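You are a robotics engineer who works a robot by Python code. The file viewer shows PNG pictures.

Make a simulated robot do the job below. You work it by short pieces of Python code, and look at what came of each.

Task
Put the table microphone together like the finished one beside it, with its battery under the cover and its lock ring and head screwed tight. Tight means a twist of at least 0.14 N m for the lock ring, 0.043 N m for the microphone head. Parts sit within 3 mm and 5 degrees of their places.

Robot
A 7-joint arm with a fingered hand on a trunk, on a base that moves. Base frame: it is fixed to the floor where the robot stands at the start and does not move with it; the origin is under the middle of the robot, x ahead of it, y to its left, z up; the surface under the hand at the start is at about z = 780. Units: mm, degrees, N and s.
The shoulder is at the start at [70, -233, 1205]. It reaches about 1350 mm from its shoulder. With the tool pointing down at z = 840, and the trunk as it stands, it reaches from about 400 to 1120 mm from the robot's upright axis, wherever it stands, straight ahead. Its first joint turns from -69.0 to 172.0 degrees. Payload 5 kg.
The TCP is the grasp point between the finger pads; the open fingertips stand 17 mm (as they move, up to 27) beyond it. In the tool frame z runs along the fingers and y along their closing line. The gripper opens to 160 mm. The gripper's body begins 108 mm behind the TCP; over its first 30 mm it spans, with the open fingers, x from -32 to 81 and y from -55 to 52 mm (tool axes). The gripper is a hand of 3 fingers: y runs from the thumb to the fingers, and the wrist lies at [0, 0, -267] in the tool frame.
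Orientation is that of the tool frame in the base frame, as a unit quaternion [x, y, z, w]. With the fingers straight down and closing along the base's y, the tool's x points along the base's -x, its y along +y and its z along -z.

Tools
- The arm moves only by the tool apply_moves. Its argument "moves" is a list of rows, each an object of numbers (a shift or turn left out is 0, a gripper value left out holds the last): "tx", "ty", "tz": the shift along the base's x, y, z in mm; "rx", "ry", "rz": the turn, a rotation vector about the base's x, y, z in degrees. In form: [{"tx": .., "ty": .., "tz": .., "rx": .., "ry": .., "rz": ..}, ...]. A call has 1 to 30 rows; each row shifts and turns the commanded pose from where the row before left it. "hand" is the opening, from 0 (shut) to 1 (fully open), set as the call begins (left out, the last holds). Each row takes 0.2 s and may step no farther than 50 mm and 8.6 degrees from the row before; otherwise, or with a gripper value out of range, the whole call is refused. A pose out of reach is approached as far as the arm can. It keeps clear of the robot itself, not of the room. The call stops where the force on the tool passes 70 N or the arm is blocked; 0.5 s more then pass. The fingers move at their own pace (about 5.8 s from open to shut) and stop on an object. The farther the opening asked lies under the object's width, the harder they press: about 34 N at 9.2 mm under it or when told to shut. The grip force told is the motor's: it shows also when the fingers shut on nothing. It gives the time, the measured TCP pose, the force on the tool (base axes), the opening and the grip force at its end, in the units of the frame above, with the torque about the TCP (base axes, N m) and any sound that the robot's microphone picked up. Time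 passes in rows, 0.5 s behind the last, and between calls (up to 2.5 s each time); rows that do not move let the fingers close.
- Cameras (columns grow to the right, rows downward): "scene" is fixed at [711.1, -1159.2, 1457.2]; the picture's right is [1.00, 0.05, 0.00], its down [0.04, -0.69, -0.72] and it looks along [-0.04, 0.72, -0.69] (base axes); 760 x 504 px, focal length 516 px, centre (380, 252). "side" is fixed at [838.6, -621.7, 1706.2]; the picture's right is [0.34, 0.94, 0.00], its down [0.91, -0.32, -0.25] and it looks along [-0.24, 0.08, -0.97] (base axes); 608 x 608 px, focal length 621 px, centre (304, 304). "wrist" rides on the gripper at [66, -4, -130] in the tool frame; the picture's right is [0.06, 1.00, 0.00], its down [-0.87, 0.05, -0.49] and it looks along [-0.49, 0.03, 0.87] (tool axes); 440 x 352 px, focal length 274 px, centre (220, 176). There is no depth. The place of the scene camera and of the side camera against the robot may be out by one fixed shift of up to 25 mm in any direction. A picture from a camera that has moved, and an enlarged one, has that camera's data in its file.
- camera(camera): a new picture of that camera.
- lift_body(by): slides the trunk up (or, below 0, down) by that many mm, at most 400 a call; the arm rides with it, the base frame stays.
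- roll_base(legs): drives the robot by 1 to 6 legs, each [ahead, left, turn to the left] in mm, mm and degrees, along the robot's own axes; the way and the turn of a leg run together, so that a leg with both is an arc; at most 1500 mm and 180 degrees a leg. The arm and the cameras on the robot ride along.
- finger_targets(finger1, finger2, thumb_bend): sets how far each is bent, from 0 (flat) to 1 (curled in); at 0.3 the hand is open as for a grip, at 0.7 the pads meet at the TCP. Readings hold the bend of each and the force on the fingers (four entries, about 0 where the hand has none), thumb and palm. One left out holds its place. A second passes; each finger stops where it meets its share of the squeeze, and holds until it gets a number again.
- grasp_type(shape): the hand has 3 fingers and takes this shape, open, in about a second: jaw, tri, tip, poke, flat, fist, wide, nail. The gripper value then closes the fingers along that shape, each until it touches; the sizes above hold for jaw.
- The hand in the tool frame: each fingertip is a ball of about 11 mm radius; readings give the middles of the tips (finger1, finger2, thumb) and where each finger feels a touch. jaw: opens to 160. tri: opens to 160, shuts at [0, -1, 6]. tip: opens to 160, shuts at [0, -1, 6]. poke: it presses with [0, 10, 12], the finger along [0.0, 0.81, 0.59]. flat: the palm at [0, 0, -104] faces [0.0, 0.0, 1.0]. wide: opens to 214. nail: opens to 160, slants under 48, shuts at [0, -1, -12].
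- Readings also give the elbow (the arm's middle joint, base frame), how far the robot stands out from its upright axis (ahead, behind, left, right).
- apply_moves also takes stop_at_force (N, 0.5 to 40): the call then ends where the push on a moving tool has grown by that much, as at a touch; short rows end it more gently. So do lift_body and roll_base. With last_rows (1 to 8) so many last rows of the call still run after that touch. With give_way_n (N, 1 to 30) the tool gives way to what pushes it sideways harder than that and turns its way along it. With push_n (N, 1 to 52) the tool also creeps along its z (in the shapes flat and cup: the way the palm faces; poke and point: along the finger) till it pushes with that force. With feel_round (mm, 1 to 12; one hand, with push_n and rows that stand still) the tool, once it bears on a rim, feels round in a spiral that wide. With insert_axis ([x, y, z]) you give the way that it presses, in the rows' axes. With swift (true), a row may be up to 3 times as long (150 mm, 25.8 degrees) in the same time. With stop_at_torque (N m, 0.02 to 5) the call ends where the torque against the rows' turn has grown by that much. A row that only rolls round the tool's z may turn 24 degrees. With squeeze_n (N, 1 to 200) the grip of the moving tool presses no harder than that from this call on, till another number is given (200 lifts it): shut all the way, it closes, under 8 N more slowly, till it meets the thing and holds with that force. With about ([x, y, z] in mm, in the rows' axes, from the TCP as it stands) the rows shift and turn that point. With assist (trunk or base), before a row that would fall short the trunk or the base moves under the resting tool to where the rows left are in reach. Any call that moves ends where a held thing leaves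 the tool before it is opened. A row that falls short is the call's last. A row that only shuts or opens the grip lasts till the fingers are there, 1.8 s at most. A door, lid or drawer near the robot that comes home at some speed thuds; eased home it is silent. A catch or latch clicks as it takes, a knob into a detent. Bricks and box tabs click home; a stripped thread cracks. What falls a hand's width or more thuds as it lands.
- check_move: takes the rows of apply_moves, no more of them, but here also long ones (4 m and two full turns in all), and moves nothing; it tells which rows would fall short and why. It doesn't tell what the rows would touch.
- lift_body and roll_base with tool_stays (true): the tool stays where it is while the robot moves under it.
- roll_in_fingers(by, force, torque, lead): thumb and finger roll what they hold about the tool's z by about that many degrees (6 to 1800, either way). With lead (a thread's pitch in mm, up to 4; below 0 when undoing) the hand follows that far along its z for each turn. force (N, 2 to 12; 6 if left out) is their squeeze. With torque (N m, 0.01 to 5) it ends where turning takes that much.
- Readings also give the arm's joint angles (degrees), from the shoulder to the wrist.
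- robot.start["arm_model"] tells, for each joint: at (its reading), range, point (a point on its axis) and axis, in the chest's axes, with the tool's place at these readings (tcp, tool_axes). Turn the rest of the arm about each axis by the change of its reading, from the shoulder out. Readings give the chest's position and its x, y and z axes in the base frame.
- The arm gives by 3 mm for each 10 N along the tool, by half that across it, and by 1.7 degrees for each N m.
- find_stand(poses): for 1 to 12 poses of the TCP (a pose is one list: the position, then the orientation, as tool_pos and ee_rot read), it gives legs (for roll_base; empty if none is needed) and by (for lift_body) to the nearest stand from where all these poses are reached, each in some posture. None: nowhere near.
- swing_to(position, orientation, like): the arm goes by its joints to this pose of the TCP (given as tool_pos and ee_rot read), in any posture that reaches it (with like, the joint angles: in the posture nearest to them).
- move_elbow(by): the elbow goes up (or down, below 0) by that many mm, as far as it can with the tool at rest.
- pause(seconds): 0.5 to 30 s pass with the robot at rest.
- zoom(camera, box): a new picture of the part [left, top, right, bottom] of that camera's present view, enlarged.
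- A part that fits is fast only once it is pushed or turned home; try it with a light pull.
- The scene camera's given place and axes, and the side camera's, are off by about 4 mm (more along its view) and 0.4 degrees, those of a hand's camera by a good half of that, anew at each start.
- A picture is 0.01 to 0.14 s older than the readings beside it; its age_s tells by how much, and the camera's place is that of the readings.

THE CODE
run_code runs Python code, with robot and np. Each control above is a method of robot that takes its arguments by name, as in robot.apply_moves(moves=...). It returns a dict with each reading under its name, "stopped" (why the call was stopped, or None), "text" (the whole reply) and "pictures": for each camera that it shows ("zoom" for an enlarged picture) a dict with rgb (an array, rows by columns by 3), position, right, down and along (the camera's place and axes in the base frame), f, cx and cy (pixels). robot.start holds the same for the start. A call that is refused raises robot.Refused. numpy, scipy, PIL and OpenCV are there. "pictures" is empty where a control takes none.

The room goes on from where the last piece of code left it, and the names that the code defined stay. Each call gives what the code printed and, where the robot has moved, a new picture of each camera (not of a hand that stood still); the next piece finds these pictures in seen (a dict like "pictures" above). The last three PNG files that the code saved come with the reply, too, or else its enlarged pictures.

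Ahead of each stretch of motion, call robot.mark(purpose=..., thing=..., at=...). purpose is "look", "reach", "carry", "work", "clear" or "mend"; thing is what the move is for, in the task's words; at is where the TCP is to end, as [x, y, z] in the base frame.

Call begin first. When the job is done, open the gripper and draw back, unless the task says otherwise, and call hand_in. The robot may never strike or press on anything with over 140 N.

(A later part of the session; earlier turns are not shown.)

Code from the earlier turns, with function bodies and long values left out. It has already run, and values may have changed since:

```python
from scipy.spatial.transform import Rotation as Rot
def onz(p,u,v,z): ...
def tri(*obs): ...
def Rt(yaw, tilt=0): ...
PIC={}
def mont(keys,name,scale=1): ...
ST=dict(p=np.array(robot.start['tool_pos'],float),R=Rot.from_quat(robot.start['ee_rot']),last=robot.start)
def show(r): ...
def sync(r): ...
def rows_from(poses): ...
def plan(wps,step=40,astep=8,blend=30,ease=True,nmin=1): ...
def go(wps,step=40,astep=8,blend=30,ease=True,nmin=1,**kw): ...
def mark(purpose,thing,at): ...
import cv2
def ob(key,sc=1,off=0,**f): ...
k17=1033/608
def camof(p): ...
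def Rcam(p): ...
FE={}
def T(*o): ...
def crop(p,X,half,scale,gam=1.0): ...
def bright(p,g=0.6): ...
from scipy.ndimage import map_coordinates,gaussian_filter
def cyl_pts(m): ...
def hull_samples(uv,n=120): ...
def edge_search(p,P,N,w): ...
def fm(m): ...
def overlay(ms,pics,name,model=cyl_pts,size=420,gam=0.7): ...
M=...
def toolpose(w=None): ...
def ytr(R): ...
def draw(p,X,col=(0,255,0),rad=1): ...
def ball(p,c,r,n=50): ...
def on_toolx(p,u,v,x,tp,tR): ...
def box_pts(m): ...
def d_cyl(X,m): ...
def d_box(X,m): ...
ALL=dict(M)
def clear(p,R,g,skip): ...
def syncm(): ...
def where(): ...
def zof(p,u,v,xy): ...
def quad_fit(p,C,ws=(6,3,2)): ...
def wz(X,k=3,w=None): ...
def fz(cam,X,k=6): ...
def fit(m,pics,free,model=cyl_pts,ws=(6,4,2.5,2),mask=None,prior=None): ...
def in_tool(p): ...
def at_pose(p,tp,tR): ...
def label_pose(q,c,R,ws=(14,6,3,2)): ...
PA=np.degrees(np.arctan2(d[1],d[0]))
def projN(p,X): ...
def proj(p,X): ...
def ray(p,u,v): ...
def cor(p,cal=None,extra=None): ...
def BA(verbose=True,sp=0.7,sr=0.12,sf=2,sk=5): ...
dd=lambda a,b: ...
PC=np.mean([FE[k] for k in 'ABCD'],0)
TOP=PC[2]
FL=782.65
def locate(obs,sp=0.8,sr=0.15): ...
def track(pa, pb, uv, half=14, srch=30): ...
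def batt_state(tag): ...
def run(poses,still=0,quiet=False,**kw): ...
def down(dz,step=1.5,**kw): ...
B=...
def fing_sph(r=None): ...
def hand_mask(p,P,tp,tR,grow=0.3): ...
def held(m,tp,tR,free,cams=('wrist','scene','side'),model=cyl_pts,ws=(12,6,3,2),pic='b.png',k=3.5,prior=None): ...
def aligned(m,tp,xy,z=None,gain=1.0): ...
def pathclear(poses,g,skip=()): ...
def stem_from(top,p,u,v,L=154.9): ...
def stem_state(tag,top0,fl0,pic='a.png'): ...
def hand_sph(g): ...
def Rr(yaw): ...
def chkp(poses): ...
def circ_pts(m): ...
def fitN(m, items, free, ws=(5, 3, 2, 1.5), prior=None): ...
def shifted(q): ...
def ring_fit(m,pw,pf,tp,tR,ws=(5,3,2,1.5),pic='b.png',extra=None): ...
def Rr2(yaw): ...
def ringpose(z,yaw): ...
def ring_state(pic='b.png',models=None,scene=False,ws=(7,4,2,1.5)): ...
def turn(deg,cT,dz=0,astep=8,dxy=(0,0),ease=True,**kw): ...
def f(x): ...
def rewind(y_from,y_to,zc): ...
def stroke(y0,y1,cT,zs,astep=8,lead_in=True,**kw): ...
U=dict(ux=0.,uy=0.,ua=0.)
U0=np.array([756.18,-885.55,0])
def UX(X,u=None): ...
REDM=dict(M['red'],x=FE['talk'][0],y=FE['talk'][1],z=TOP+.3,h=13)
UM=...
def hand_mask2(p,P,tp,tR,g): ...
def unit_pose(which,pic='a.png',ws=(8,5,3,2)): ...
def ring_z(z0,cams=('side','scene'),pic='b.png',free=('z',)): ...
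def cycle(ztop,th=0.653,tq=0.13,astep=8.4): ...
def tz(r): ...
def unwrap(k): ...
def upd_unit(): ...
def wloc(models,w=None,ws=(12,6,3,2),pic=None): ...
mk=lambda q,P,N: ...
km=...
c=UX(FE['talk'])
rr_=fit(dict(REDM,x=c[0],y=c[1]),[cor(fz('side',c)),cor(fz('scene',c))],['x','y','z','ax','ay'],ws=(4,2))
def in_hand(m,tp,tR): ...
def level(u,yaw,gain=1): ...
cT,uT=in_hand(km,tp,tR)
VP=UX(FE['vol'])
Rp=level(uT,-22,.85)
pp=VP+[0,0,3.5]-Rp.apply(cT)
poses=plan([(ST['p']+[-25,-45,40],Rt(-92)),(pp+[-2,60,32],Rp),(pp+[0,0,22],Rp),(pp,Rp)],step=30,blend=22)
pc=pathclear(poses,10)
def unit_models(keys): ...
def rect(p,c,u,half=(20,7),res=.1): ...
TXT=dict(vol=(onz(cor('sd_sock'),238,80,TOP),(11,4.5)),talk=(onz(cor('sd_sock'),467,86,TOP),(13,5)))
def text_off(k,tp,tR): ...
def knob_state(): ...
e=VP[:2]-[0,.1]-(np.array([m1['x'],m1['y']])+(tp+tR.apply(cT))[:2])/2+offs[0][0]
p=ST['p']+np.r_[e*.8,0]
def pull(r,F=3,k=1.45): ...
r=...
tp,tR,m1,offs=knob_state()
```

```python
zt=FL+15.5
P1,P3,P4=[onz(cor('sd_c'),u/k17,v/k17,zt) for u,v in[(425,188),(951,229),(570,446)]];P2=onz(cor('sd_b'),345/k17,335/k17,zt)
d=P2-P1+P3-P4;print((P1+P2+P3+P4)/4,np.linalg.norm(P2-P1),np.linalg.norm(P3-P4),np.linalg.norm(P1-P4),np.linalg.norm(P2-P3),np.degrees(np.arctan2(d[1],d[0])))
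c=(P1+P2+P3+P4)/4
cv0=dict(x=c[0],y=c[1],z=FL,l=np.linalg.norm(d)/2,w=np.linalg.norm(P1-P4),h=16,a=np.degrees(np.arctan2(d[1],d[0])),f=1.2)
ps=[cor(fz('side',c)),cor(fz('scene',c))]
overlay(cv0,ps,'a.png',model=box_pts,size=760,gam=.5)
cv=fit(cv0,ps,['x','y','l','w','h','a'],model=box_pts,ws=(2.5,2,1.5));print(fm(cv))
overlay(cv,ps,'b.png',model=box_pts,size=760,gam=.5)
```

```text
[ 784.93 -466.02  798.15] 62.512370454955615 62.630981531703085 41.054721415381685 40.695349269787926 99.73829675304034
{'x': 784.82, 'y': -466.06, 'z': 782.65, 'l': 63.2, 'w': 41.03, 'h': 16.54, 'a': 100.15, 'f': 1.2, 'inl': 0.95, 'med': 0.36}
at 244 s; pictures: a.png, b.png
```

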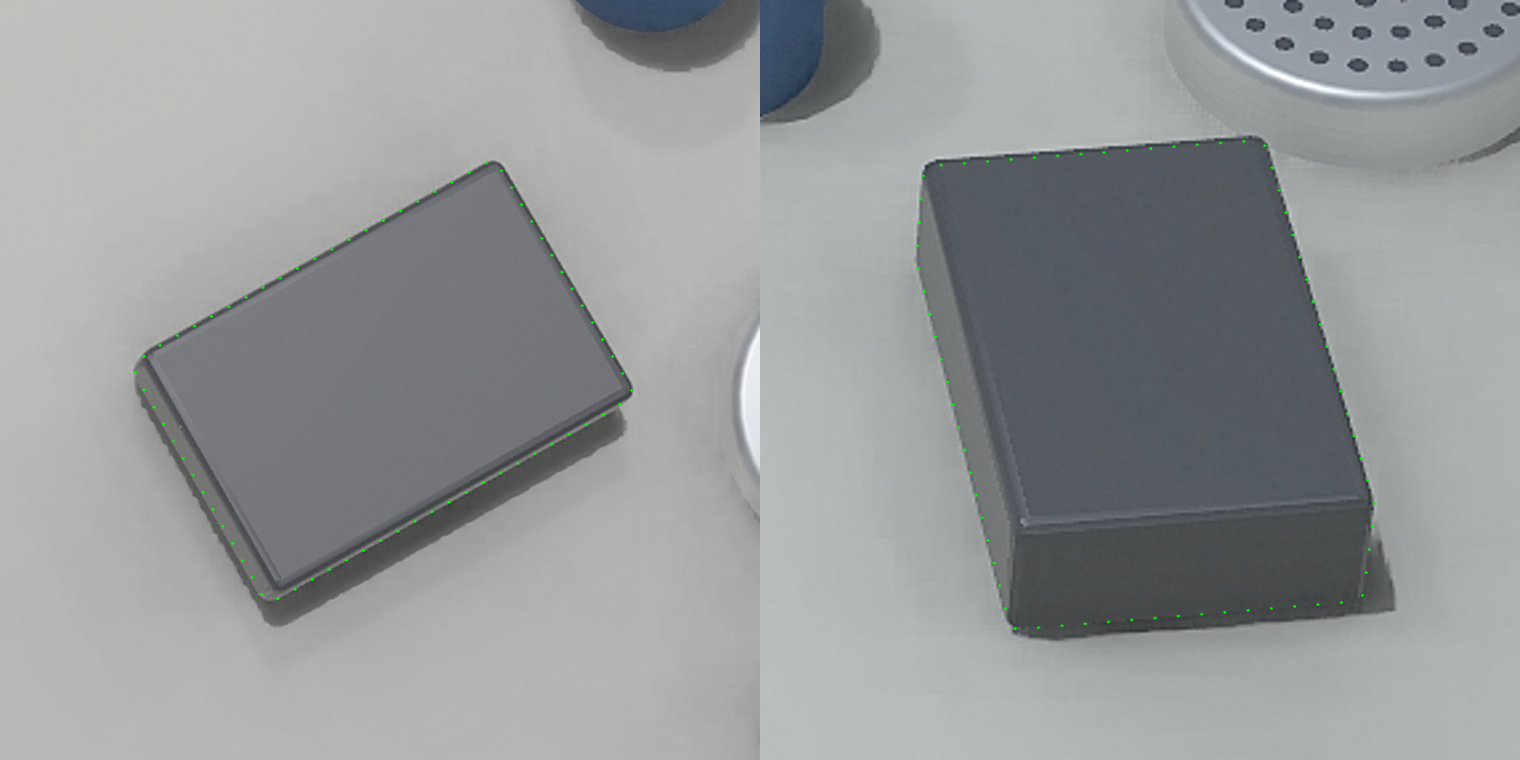

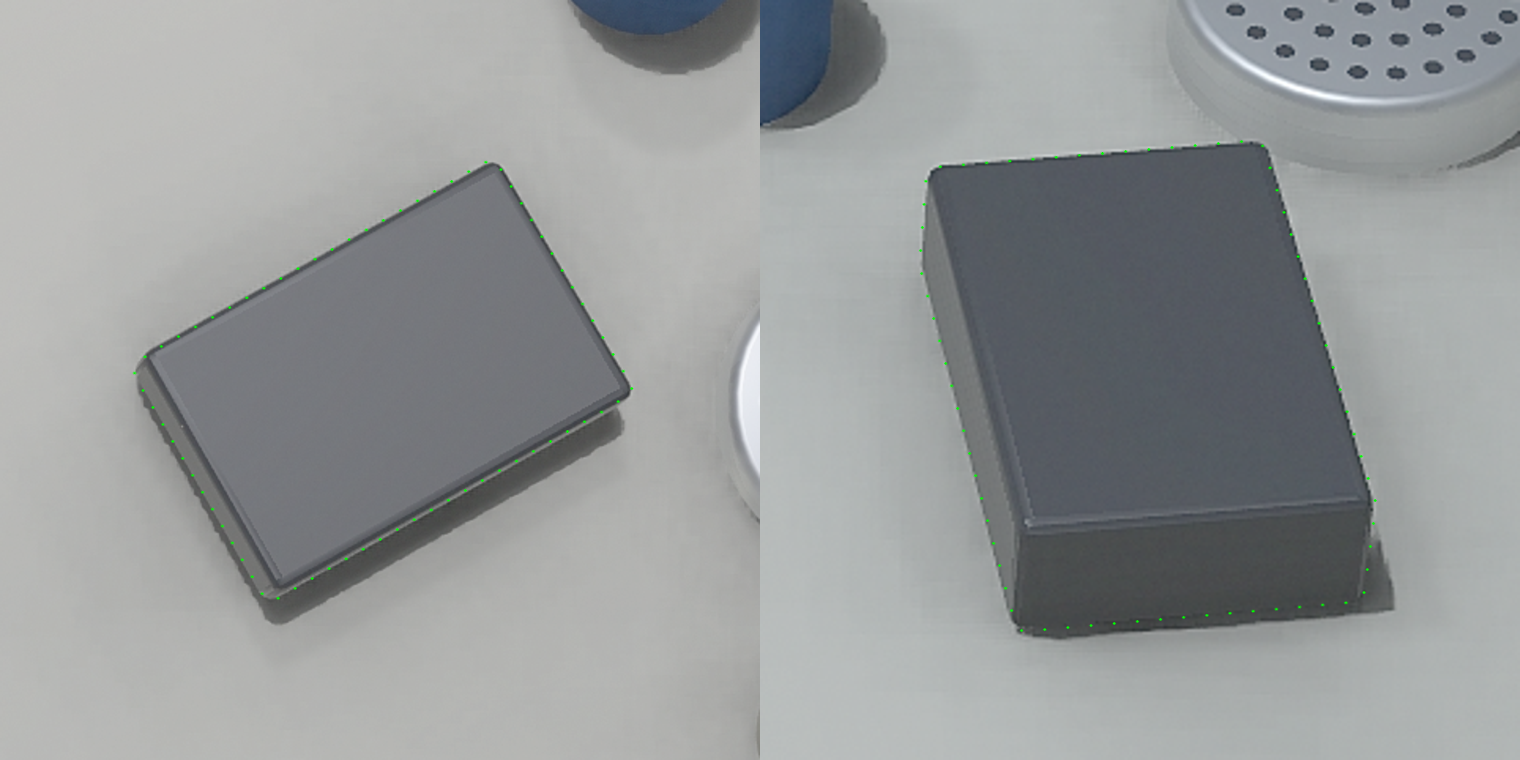

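```python
CV=dict(x=784.87,y=-466.03,z=FL,l=62.8,w=40.8,h=16.4,a=100.0,f=1.4);ALL['cover']=CV
ALL.pop('knob');ALL['u_vol']=dict(x=VP[0],y=VP[1],z=TOP,r=10.4,h=18)
ST['p']=np.array([687.7,-872.8,839.2]);ST['R']=tR;p=ST['p']
Rg=Rt(-80);g=np.array([CV['x'],CV['y'],0])-Rg.apply([0,.5,0])
pa=[(p-[0,0,1.5],ST['R'])]+plan([(p+[0,0,34],ST['R']),(p+[5,75,62],Rt(-26)),(g+[0,0,870],Rg),(g+[0,0,826],Rg)],step=30,blend=22)
pc=pathclear(pa,24);print(len(pa),pc,chkp(pa[:30]))
assert min(c[0] for c in pc[2:])>=5
mark('reach','battery cover',g+[0,0,803.5])
r=run(pa[:3],hand=21/160,quiet=True)
r=run(pa[3:],hand=51/160)
tp,tR=wloc([box_pts(CV)],pic='b.png')
print(fm(fit(CV,[cor(fz('scene',g+[0,0,790]))],['x','y','a'],model=box_pts,ws=(2,1.5))))
c=VP;print('knob seat',fm(fit(dict(M['knob'],x=c[0],y=c[1],z=TOP+1),[cor(fz('side',c)),cor(fz('scene',c))],['x','y','z','ax','ay'],ws=(3,2))),c)
```

```text
20 [(3, 'u_red'), (6, 'u_vol'), (15, 'u_stem'), (29, 'u_stem'), (47, 'u_vol'), (54, 'u_red'), (58, 'u_spk'), (58, 'u_spk'), (59, 'unit'), (60, 'unit'), (73, 'unit'), (79, 'rim3'), (73, 'head'), (71, 'head'), (62, 'cover'), (58, 'cover'), (54, 'cover'), (36, 'cover'), (18, 'cover'), (10, 'cover')] every row is in reach
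pos [783.8, -464.1, 827.4] yaw,tilt,roll [-80.02   0.22  -0.26] cmd [ 784.38 -466.12  826.  ] {'stopped': None, 'time_s': 249.1, 'wrist_force': [0.0, 0.6, -0.2], 'torque': [0.01, -0.01, 0.03], 'finger_gap': 51.1, 'finger_force': 0.0, 'shape': 'jaw', 'bend': [0.57, 0.57, 0.57], 'finger forces': [0.0, 0.1, 0.1, 0.0, 0.1, 0.0], 'fingertips': [[14.7, 36.5, 6.0], [-15.3, 35.5, 6.0], [-0.1, -36.7, 4.9]], 'joint angles': [-54.5, 138.3, 27.3, 97.5, -50.5, 20.7, 128.7], "joints allow a turn about the tool's z of": [50.0, -300.0]}
wloc [-0.7  -0.9  -1.54  0.    0.04  0.05] med 0.29 n [60] -> [ 783.28 -465.62  826.59] [-79.82   0.32  -0.28]
{'x': 784.77, 'y': -465.91, 'z': 782.65, 'l': 62.8, 'w': 40.8, 'h': 16.4, 'a': 100.6, 'f': 1.4, 'inl': 0.93, 'med': 0.36}
knob seat {'x': 687.84, 'y': -874.89, 'z': 820.09, 'r': 10.42, 'h': 17.01, 'f': 1, 'inl': 0.05, 'med': 0.19, 'ax': -25.35, 'ay': 41.5} [ 686.42 -870.42  826.31]
at 249 s; pictures: scene, wrist, side, b.png
```

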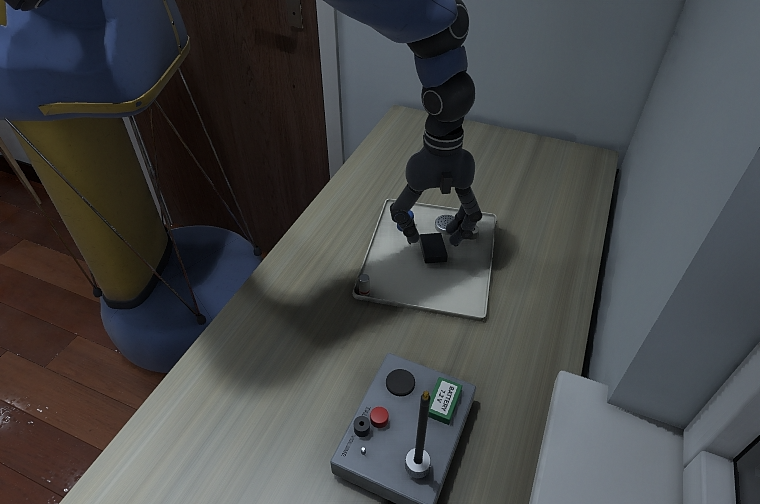

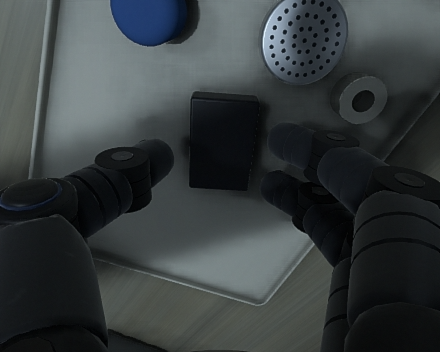

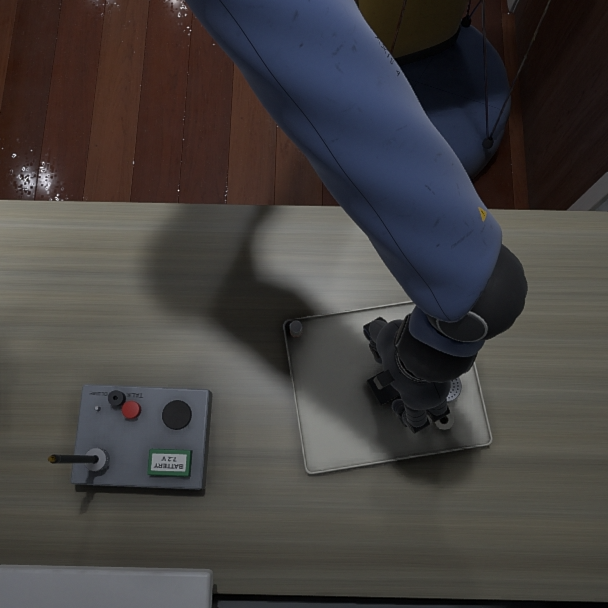

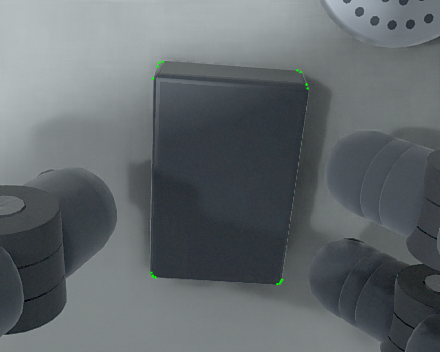

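```python
k0=tri((cor(seen['side']),116,398.5),(cor(seen['scene']),361.5,423));print(k0)
PIC['sdK']=fz('side',k0[0]);PIC['scK']=fz('scene',k0[0])
mont([bright(PIC['sdK']),bright(PIC['scK'])],'a.png',1.15)
kk=fit(dict(M['knob'],x=k0[0][0],y=k0[0][1],z=TOP,f=.3,ax=0,ay=0),['sdK','scK'],['x','y','z','ax','ay'],ws=(6,3,2));print(fm(kk))
overlay(kk,['sdK','scK'],'b.png',size=500,gam=.5)
```

```text
(array([ 682.68, -840.2 ,  833.19]), [0.77, 0.77])
{'x': 682.38, 'y': -840.83, 'z': 817.25, 'r': 10.42, 'h': 17.01, 'f': 0.3, 'inl': 0.99, 'med': 0.23, 'ax': -0.24, 'ay': -0.38}
at 249 s; pictures: a.png, b.png
```

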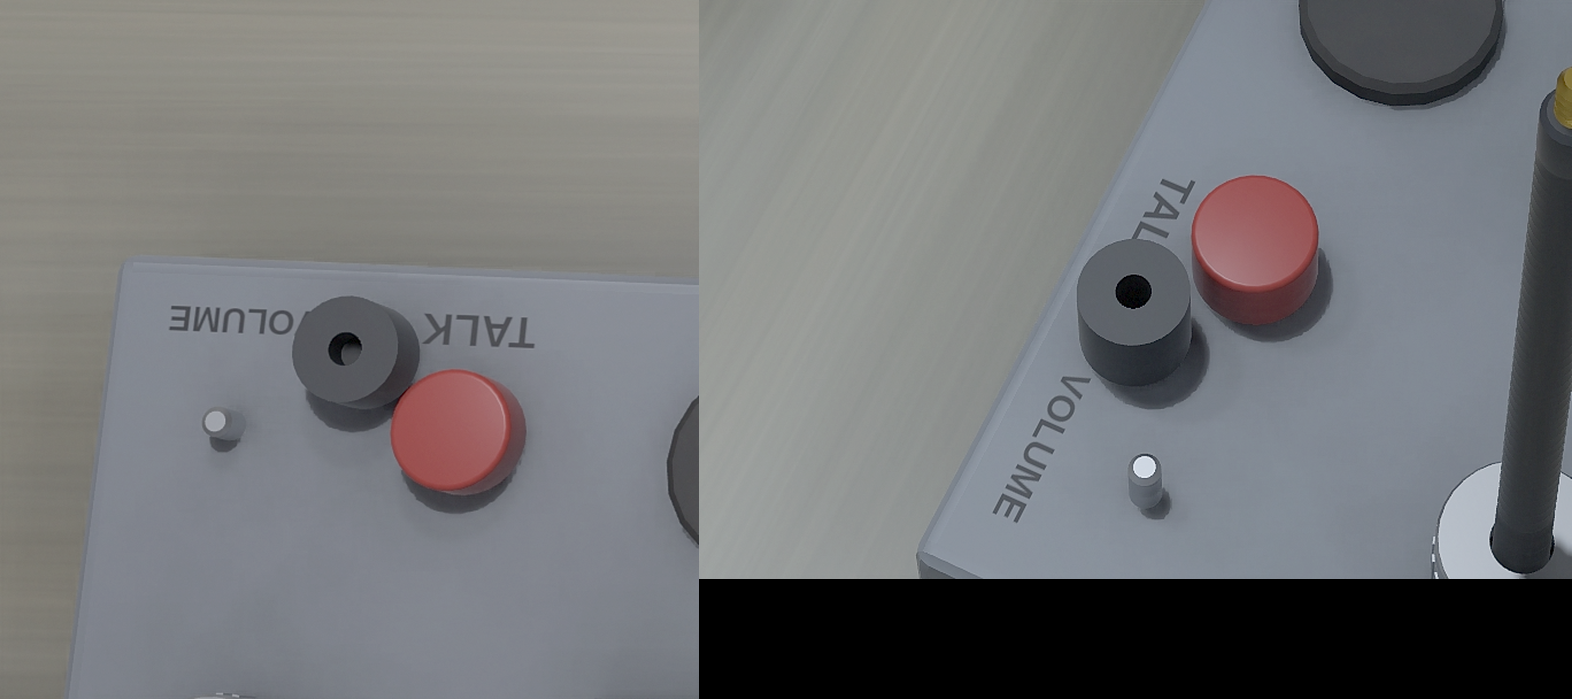

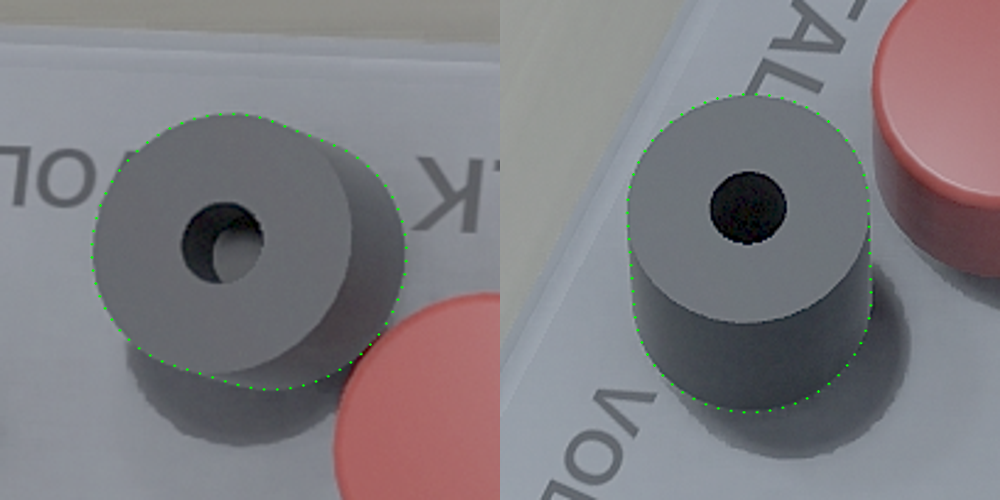

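```python
ALL['u_vol']=dict(B['vol'],x=VP[0],y=VP[1]);ALL['knob']=dict(x=kk['x'],y=kk['y'],z=TOP,r=10.42,h=17)
Uold=dict(U);unit_pose([('side','vol'),('scene','vol'),('side','label'),('side','spk'),('scene','spk'),('scene','label')],ws=(4,2.5,2,1.5));upd_unit()
ST['p']=tp;ST['R']=Rot.from_rotvec(0.6*(tR*ST['R'].inv()).as_rotvec())*ST['R']
r=run([(g+[0,0,z],Rg) for z in(822,816,810,805.5,803.5)],quiet=True)
r=run([],still=5,hand=0,squeeze_n=25)
ff=r['finger forces'];assert ff[4]>12 and min(ff[:2])>5
BC=UX(PC);BA_=PA+U['ua'];Rp=Rt(BA_-180);pp=BC+[0,0,13+5+20.9]-Rp.apply([0,.5,0])
ALL.pop('cover')
poses=plan([(g+[0,-8,865],Rg),(pp+[3,22,25],Rp),(pp,Rp)],step=30,blend=25)
pc=pathclear(poses,38);print(len(poses),min(pc[2:]),chkp(poses[:30]));assert min(pc[2:])[0]>5
mark('carry','battery cover',pp-[0,0,18])
r=run(poses)
def cover_state(m=None):
    tp,tR=wloc(unit_models(['ringtop','ringhole','spk','vol']),pic='a.png')
    if m is None:
        c=tp+tR.apply([0,.5,20.5]);m=dict(CV,x=c[0],y=c[1],z=c[2],a=BA_,ax=0,ay=0)
    m=held(m,tp,tR,['x','y','z','a','ax','ay'],cams=('wrist','scene'),model=box_pts,ws=(8,5,3,2),k=2.4)
    print('off',np.array([m['x'],m['y'],m['z']])-BC-[0,0,13],m['a']-BA_);return tp,tR,m
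tp,tR,cm=cover_state()
overlay(cm,ST['hp'],'b.png',model=box_pts,size=780,gam=.45)
```

```text
unit {'ux': -2.57, 'uy': -0.79, 'ua': -1.01, 'med': 0.25}
pos [785.6, -466.7, 803.5] yaw,tilt,roll [-80.02   0.31  -0.19] cmd [ 784.38 -466.12  803.5 ] {'stopped': None, 'time_s': 252.3, 'wrist_force': [0.6, 0.9, 0.0], 'mean force': [0.07, 0.01, 0.22], 'torque': [0.01, 0.03, 0.02], 'finger_gap': 36.9, 'finger_force': 25.5, 'shape': 'jaw', 'bend': [0.6, 0.61, 0.61], 'finger forces': [11.7, 11.9, 0.0, 0.1, 23.6, 0.0], 'fingertips': [[14.4, 30.3, 6.4], [-15.0, 28.5, 5.8], [0.2, -27.5, 4.4]], 'touch': [[14.9, 22.4, 6.3], [-14.4, 22.5, 6.3], [-0.1, -19.3, 3.7]], 'joint angles': [-56.6, 138.4, 27.3, 96.8, -49.1, 19.5, 128.7], "joints allow a turn about the tool's z of": [50.0, -300.0]}
16 (12, 'u_batt') every row is in reach
pos [790.1, -792.2, 856.3] yaw,tilt,roll [-111.76   -0.1    -0.35] cmd [ 788.68 -795.69  855.46] {'stopped': None, 'time_s': 255.9, 'wrist_force': [0.3, 0.1, 0.5], 'torque': [0.0, -0.01, -0.01], 'finger_gap': 37.0, 'finger_force': 25.7, 'shape': 'jaw', 'bend': [0.6, 0.61, 0.61], 'finger forces': [11.7, 11.8, 0.0, 0.0, 23.5, 0.1], 'fingertips': [[14.4, 30.3, 6.4], [-15.0, 28.5, 5.8], [0.2, -27.5, 4.4]], 'touch': [[15.0, 22.4, 5.8], [-15.0, 22.2, 6.5], [0.1, -19.4, 3.8]], 'joint angles': [-55.7, 129.3, 18.7, 67.8, -56.0, 34.8, 126.2], "joints allow a turn about the tool's z of": [50.0, -330.0]}
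wloc [ 0.04 -1.65 -0.76  0.18  0.03  0.03] med 0.22 n [50, 41, 41, 42] -> [ 789.95 -794.81  855.92] [-111.63   -0.01   -0.37]
held {'x': 790.63, 'y': -793.92, 'z': 836.08, 'l': 62.8, 'w': 40.8, 'h': 16.4, 'a': 68.18, 'f': 1.4, 'ax': 3.29, 'ay': -3.28, 'inl': 0.59, 'med': 0.51}
off [1.49 1.95 6.52] -0.3686183560389793
at 256 s; pictures: scene, wrist, side, a.png, b.png
```

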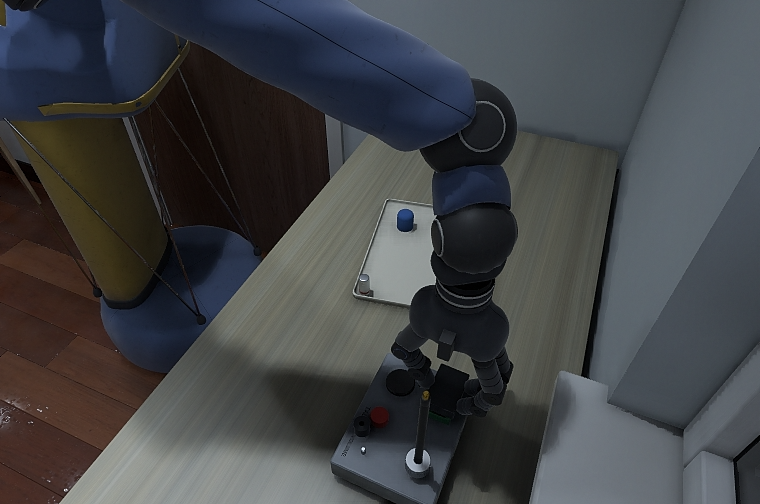

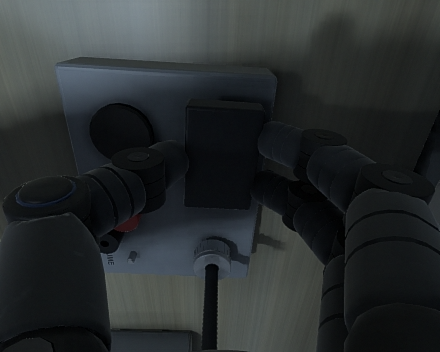

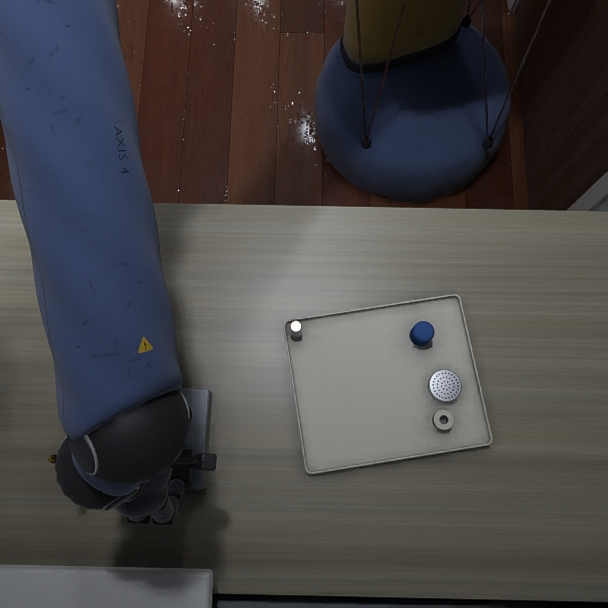

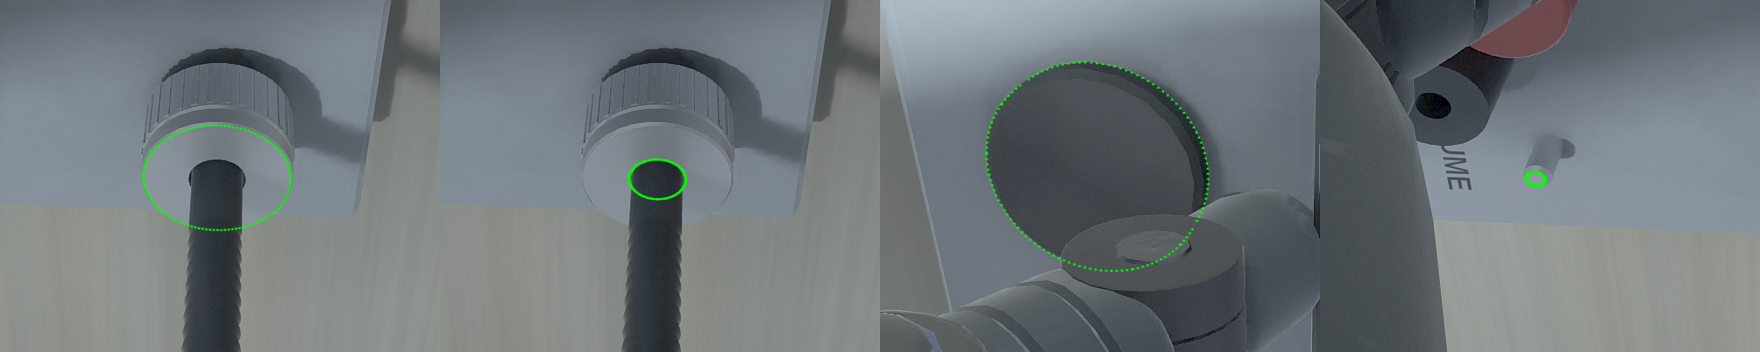

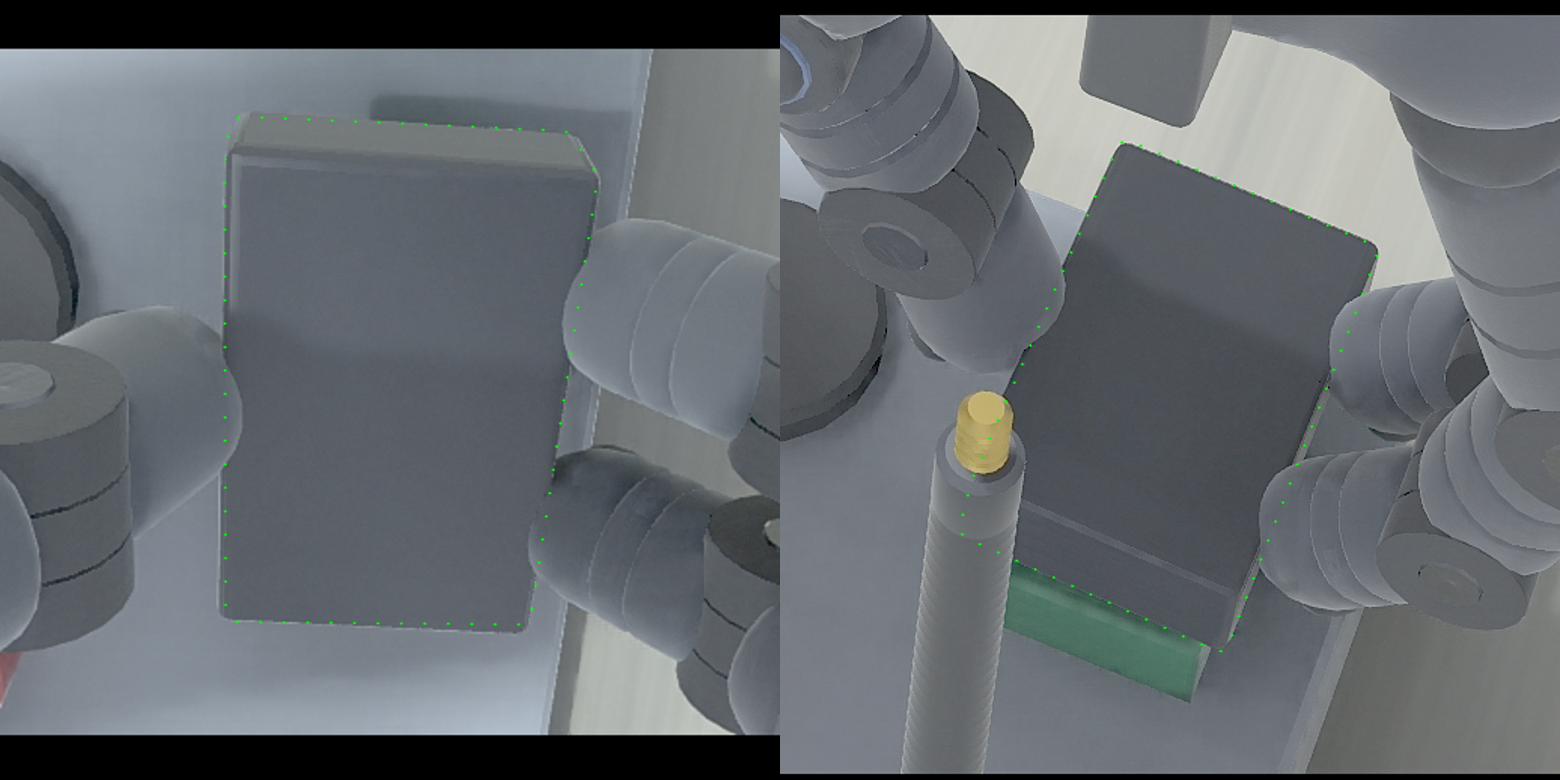

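```python
import inspect
c=np.array([790,-795,838.])
ps=[at_pose(wz(c,2.4),tp,tR),cor(fz('scene',c,8)),cor(fz('side',c,7))]
mont([bright(ps[0],.55)],'a.png',1.6);mont([bright(ps[1],.55)],'b.png',1.3);mont([bright(ps[2],.55)],'c.png',1.3)
print([p['rgb'].shape for p in ps])
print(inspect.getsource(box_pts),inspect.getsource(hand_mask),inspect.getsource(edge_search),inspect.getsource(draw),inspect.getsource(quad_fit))
```

```text
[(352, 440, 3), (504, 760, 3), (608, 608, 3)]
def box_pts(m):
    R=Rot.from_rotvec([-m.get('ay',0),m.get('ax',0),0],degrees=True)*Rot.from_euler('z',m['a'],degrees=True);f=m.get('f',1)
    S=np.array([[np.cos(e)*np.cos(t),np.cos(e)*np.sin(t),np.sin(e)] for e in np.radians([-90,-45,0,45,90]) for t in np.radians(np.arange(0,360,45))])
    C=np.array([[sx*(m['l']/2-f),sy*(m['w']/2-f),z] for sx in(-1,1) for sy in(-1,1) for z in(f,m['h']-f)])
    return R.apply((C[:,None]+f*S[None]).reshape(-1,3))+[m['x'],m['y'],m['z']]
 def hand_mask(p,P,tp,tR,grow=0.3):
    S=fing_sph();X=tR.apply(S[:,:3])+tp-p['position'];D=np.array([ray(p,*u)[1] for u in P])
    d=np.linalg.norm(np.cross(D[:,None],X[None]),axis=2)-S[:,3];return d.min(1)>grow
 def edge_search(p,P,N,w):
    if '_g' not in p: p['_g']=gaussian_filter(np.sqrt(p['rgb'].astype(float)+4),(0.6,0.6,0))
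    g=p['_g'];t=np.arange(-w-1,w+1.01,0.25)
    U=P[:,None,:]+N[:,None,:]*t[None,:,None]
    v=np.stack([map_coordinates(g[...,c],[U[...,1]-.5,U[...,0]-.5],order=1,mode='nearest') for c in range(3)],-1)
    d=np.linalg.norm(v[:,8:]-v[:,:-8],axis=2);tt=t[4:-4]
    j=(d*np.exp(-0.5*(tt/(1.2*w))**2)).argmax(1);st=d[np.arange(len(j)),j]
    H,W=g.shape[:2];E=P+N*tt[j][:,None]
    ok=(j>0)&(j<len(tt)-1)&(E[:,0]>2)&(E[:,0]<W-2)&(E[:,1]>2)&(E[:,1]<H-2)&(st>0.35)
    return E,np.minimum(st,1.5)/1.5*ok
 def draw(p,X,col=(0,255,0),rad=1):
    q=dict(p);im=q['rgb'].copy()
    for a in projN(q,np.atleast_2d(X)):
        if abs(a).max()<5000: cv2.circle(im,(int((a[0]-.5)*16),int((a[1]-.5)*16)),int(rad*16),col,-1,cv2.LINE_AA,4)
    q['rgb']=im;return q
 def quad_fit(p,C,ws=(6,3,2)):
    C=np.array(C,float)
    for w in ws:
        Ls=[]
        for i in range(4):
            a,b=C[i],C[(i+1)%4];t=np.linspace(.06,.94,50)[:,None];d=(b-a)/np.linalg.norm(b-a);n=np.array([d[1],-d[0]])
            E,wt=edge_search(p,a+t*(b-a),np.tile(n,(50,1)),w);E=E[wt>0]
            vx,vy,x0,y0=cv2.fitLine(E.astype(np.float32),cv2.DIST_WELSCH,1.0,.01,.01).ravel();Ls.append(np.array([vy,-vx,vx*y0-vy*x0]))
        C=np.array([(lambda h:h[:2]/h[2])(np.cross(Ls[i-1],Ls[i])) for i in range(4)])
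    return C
at 256 s; pictures: a.png, b.png, c.png
```

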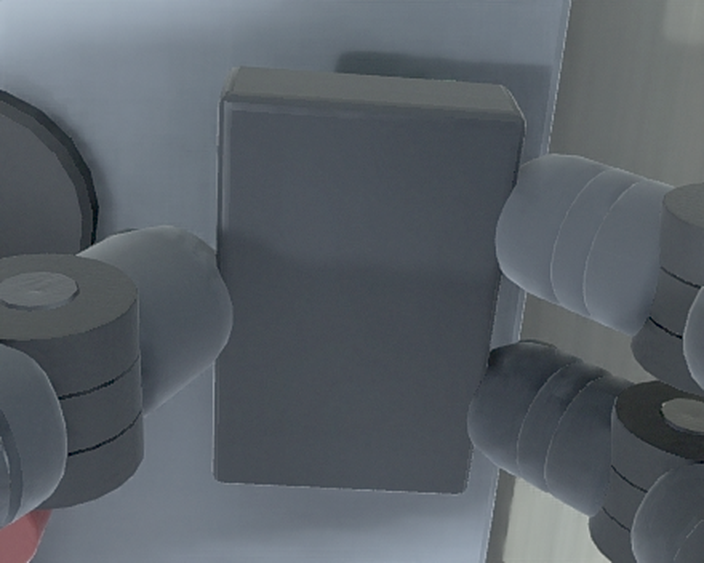

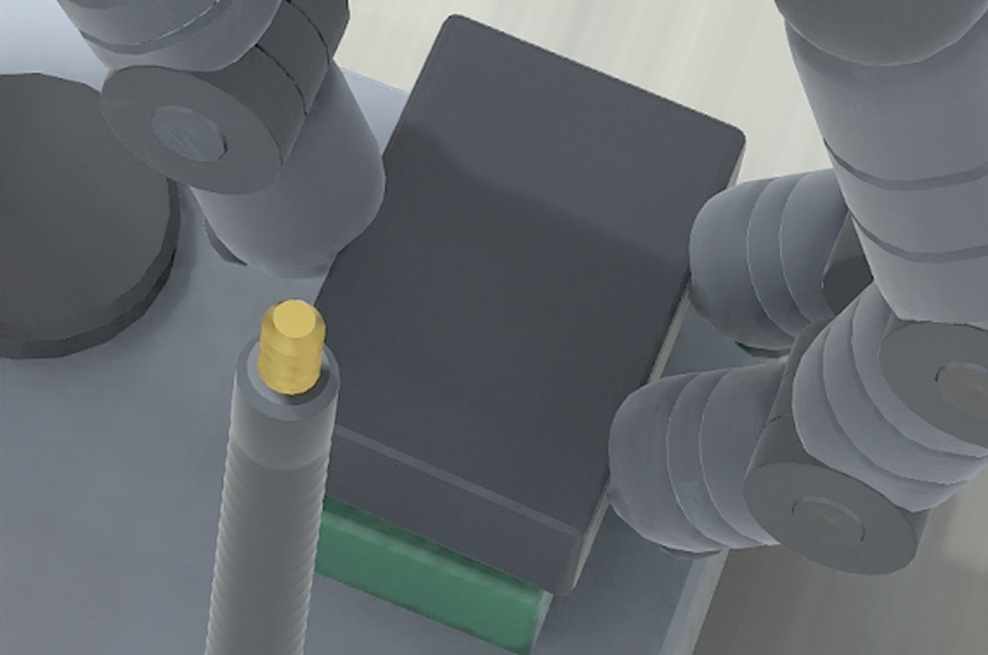

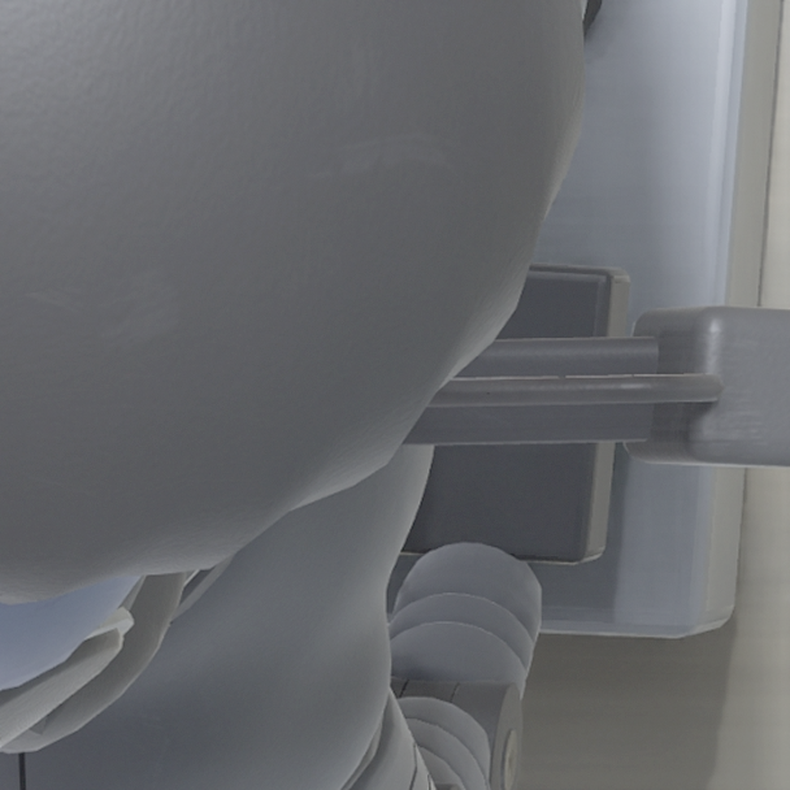

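```python
def stem_mask(p,P,rr=7.5):
    s=UX(U0) if len(np.atleast_1d(U0))==3 else UX(np.r_[U0,TOP])
    S=np.array([[s[0],s[1],z] for z in np.arange(830,992,2.)]);X=S-p['position'];D=np.array([ray(p,*u)[1] for u in P])
    return (np.linalg.norm(np.cross(D[:,None],X[None]),axis=2)-rr).min(1)>0
def wire(m):
    R=Rot.from_rotvec([-m.get('ay',0),m.get('ax',0),0],degrees=True)*Rot.from_euler('z',m['a'],degrees=True);e=m.get('f',1)*.3
    l,w,h=m['l']/2-e,m['w']/2-e,m['h']-e;t=np.linspace(-1,1,14);X=[]
    for z in(e,h):
        for s in(-1,1): X+=[[l*a,s*w,z] for a in t]+[[s*l,w*a,z] for a in t]
    return R.apply(X)+[m['x'],m['y'],m['z']]
def cmask(i,P,N):
    if i==2: return ((P[:,0]>415)&(P[:,1]<232))|((P[:,0]>425)&(P[:,1]>360))
    return hand_mask(ps[i],P,tp,tR,1.0)*(stem_mask(ps[i],P) if i==1 else 1)
m0=dict(cm,ax=0,ay=0,x=cm['x']+.9,y=cm['y']-.9)
for fr in (['x','y','z','a'],['x','y','z','a','ax','ay'],['x','y','z','a','ax','ay','l','w','h'],['x','y','z','a','l','w','h']):
    m=fit(m0,ps,fr,model=box_pts,ws=(8,5,3,2),mask=cmask);print(fm(m),np.array([m['x'],m['y'],m['z']])-BC-[0,0,13])
    if len(fr)==6: m6=m
    if len(fr)==9: m9=m
mont([draw(bright(ps[0],.55),wire(m9),rad=.7)],'a.png',1.6);mont([draw(bright(ps[1],.55),wire(m9),rad=.7)],'b.png',1.3);mont([draw(bright(ps[2],.55),wire(m9),rad=.7)],'c.png',1.3)
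```

```text
{'x': 791.65, 'y': -794.59, 'z': 835.93, 'l': 62.8, 'w': 40.8, 'h': 16.4, 'a': 68.95, 'f': 1.4, 'ax': 0, 'ay': 0, 'inl': 0.35, 'med': 0.45} [2.51 1.28 6.37]
{'x': 790.78, 'y': -794.04, 'z': 835.98, 'l': 62.8, 'w': 40.8, 'h': 16.4, 'a': 68.39, 'f': 1.4, 'ax': 2.77, 'ay': -2.46, 'inl': 0.4, 'med': 0.37} [1.64 1.83 6.42]
{'x': 791.14, 'y': -794.26, 'z': 835.88, 'l': 63.09, 'w': 40.87, 'h': 16.59, 'a': 67.09, 'f': 1.4, 'ax': 0.08, 'ay': -0.95, 'inl': 0.44, 'med': 0.31} [2.   1.61 6.32]
{'x': 791.2, 'y': -794.2, 'z': 833.95, 'l': 61.64, 'w': 40.46, 'h': 19.55, 'a': 67.38, 'f': 1.4, 'ax': 0, 'ay': 0, 'inl': 0.43, 'med': 0.41} [2.06 1.67 4.39]
at 256 s; pictures: a.png, b.png, c.png
```

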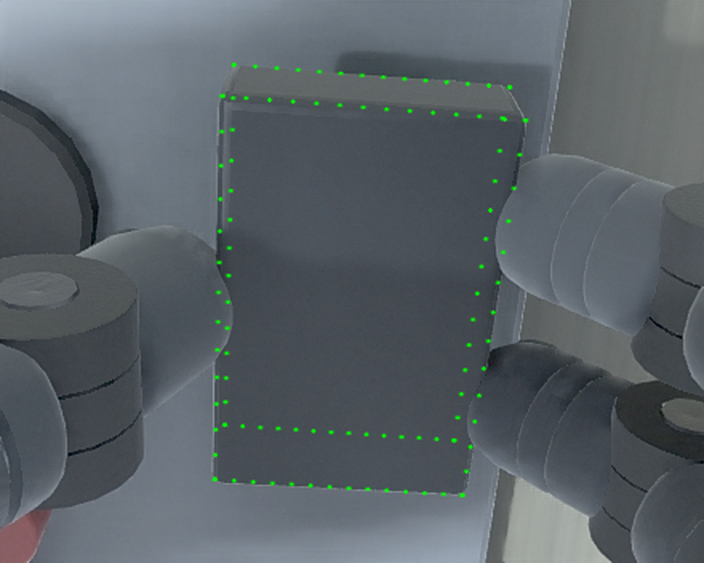

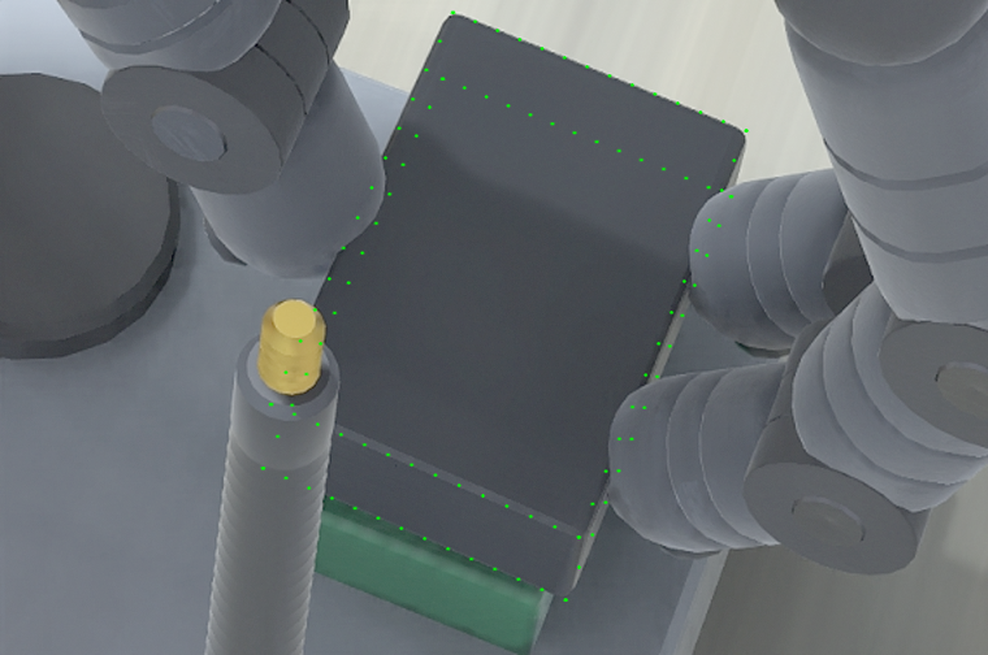

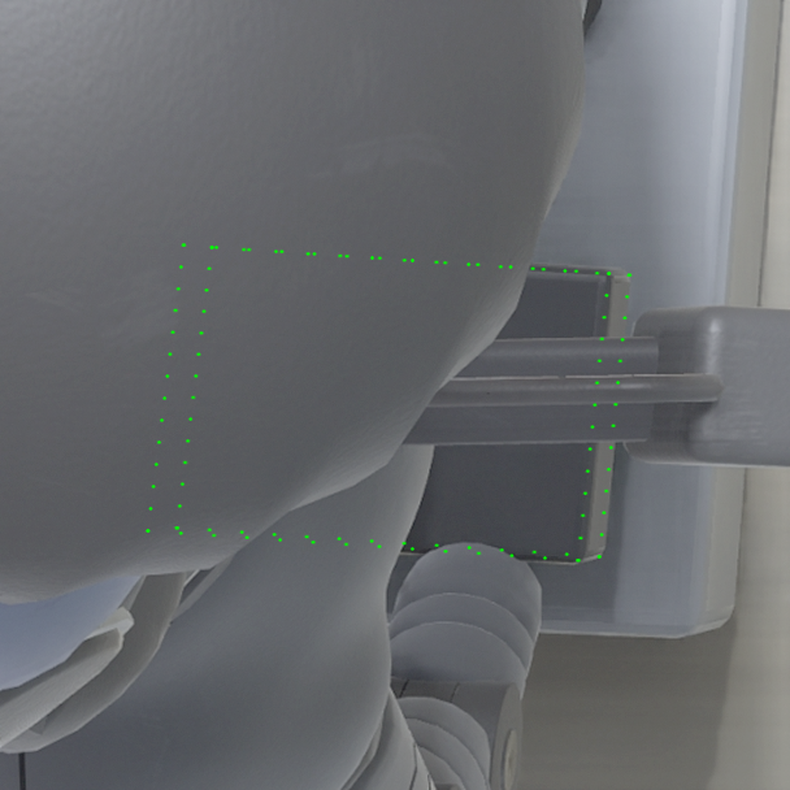

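```python
m=m9
for _ in range(3):
    m=fit(m,ps,['x','y','z','a','ax','ay','l','w','h'],model=box_pts,ws=(4,3,2,2),mask=cmask);print(fm(m),np.array([m['x'],m['y'],m['z']])-BC-[0,0,13])
m9=m
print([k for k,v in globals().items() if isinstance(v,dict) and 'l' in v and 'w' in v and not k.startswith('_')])
for k,v in list(globals().items()):
    if isinstance(v,dict) and 'l' in v and 'w' in v and not k.startswith('_'): print(k,fm(v))
print(M.keys(),B.keys())
```

```text
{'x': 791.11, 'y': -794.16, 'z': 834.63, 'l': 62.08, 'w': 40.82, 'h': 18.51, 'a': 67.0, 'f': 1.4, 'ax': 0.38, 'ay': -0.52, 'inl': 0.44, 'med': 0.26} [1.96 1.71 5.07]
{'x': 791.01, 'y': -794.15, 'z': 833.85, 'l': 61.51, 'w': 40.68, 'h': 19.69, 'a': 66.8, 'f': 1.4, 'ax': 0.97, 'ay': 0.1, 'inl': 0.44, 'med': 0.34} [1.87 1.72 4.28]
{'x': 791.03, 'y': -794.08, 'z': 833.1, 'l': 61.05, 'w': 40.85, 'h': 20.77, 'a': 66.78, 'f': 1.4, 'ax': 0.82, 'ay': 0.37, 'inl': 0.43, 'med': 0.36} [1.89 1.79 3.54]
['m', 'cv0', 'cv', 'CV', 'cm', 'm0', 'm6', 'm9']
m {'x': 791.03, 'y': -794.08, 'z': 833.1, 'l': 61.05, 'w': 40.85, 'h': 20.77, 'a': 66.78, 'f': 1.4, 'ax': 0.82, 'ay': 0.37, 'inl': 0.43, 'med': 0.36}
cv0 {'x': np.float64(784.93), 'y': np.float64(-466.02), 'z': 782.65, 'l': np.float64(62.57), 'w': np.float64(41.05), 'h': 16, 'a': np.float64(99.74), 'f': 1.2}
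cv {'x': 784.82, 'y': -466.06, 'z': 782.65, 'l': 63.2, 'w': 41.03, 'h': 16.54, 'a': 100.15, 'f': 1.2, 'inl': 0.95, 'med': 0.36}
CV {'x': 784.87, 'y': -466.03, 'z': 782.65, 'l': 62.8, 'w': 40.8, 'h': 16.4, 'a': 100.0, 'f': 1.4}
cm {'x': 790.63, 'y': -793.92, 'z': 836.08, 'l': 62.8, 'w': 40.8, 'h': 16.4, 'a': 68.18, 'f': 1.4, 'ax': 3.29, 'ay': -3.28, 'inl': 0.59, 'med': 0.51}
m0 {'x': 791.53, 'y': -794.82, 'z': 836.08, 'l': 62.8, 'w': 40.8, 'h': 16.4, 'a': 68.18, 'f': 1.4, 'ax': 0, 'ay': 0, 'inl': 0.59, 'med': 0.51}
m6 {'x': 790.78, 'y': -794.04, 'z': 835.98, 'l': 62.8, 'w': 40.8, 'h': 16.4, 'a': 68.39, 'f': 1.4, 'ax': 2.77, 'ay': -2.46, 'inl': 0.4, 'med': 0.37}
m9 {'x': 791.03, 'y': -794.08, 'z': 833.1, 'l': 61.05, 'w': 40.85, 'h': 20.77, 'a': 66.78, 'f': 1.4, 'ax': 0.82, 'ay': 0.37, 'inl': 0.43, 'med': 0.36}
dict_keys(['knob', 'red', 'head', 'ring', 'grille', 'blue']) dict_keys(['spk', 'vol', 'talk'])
at 256 s; pictures: none, as the robot has not moved
```

```python
m=dict(m9,l=63.0,w=40.9,h=16.5,z=835.9,ax=0,ay=-.5,a=67.1)
for _ in range(3):
    m=fit(m,ps,['x','y','z','a','ax','ay'],model=box_pts,ws=(4,3,2,2),mask=cmask);print(fm(m),np.array([m['x'],m['y'],m['z']])-BC-[0,0,13])
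cm=m
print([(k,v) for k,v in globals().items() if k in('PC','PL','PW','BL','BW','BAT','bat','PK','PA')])
e=np.array([np.cos(np.radians(BA_)),np.sin(np.radians(BA_)),0]);n_=np.array([e[1],-e[0],0])
q=cor(fz('scene',BC-e*29+n_*8+[0,0,17],16))
mont([bright(q,.5)],'a.png',1.3)
mont([draw(bright(q,.5),wire(cm),rad=1)],'b.png',1.3)
overlay(cm,ps[:2],'c.png',model=box_pts,size=800,gam=.5)
```

```text
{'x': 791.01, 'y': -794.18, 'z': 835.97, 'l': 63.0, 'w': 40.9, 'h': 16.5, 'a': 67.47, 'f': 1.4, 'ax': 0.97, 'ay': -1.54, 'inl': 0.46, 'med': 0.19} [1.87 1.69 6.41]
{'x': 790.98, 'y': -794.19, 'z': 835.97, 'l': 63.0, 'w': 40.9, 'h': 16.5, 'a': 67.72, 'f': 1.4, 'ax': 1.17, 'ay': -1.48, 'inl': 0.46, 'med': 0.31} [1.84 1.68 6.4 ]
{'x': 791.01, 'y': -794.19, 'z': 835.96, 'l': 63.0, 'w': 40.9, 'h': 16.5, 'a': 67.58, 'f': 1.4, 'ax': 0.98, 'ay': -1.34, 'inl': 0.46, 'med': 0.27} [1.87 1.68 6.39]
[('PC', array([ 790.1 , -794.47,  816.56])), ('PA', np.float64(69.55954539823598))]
at 256 s; pictures: a.png, b.png, c.png
```

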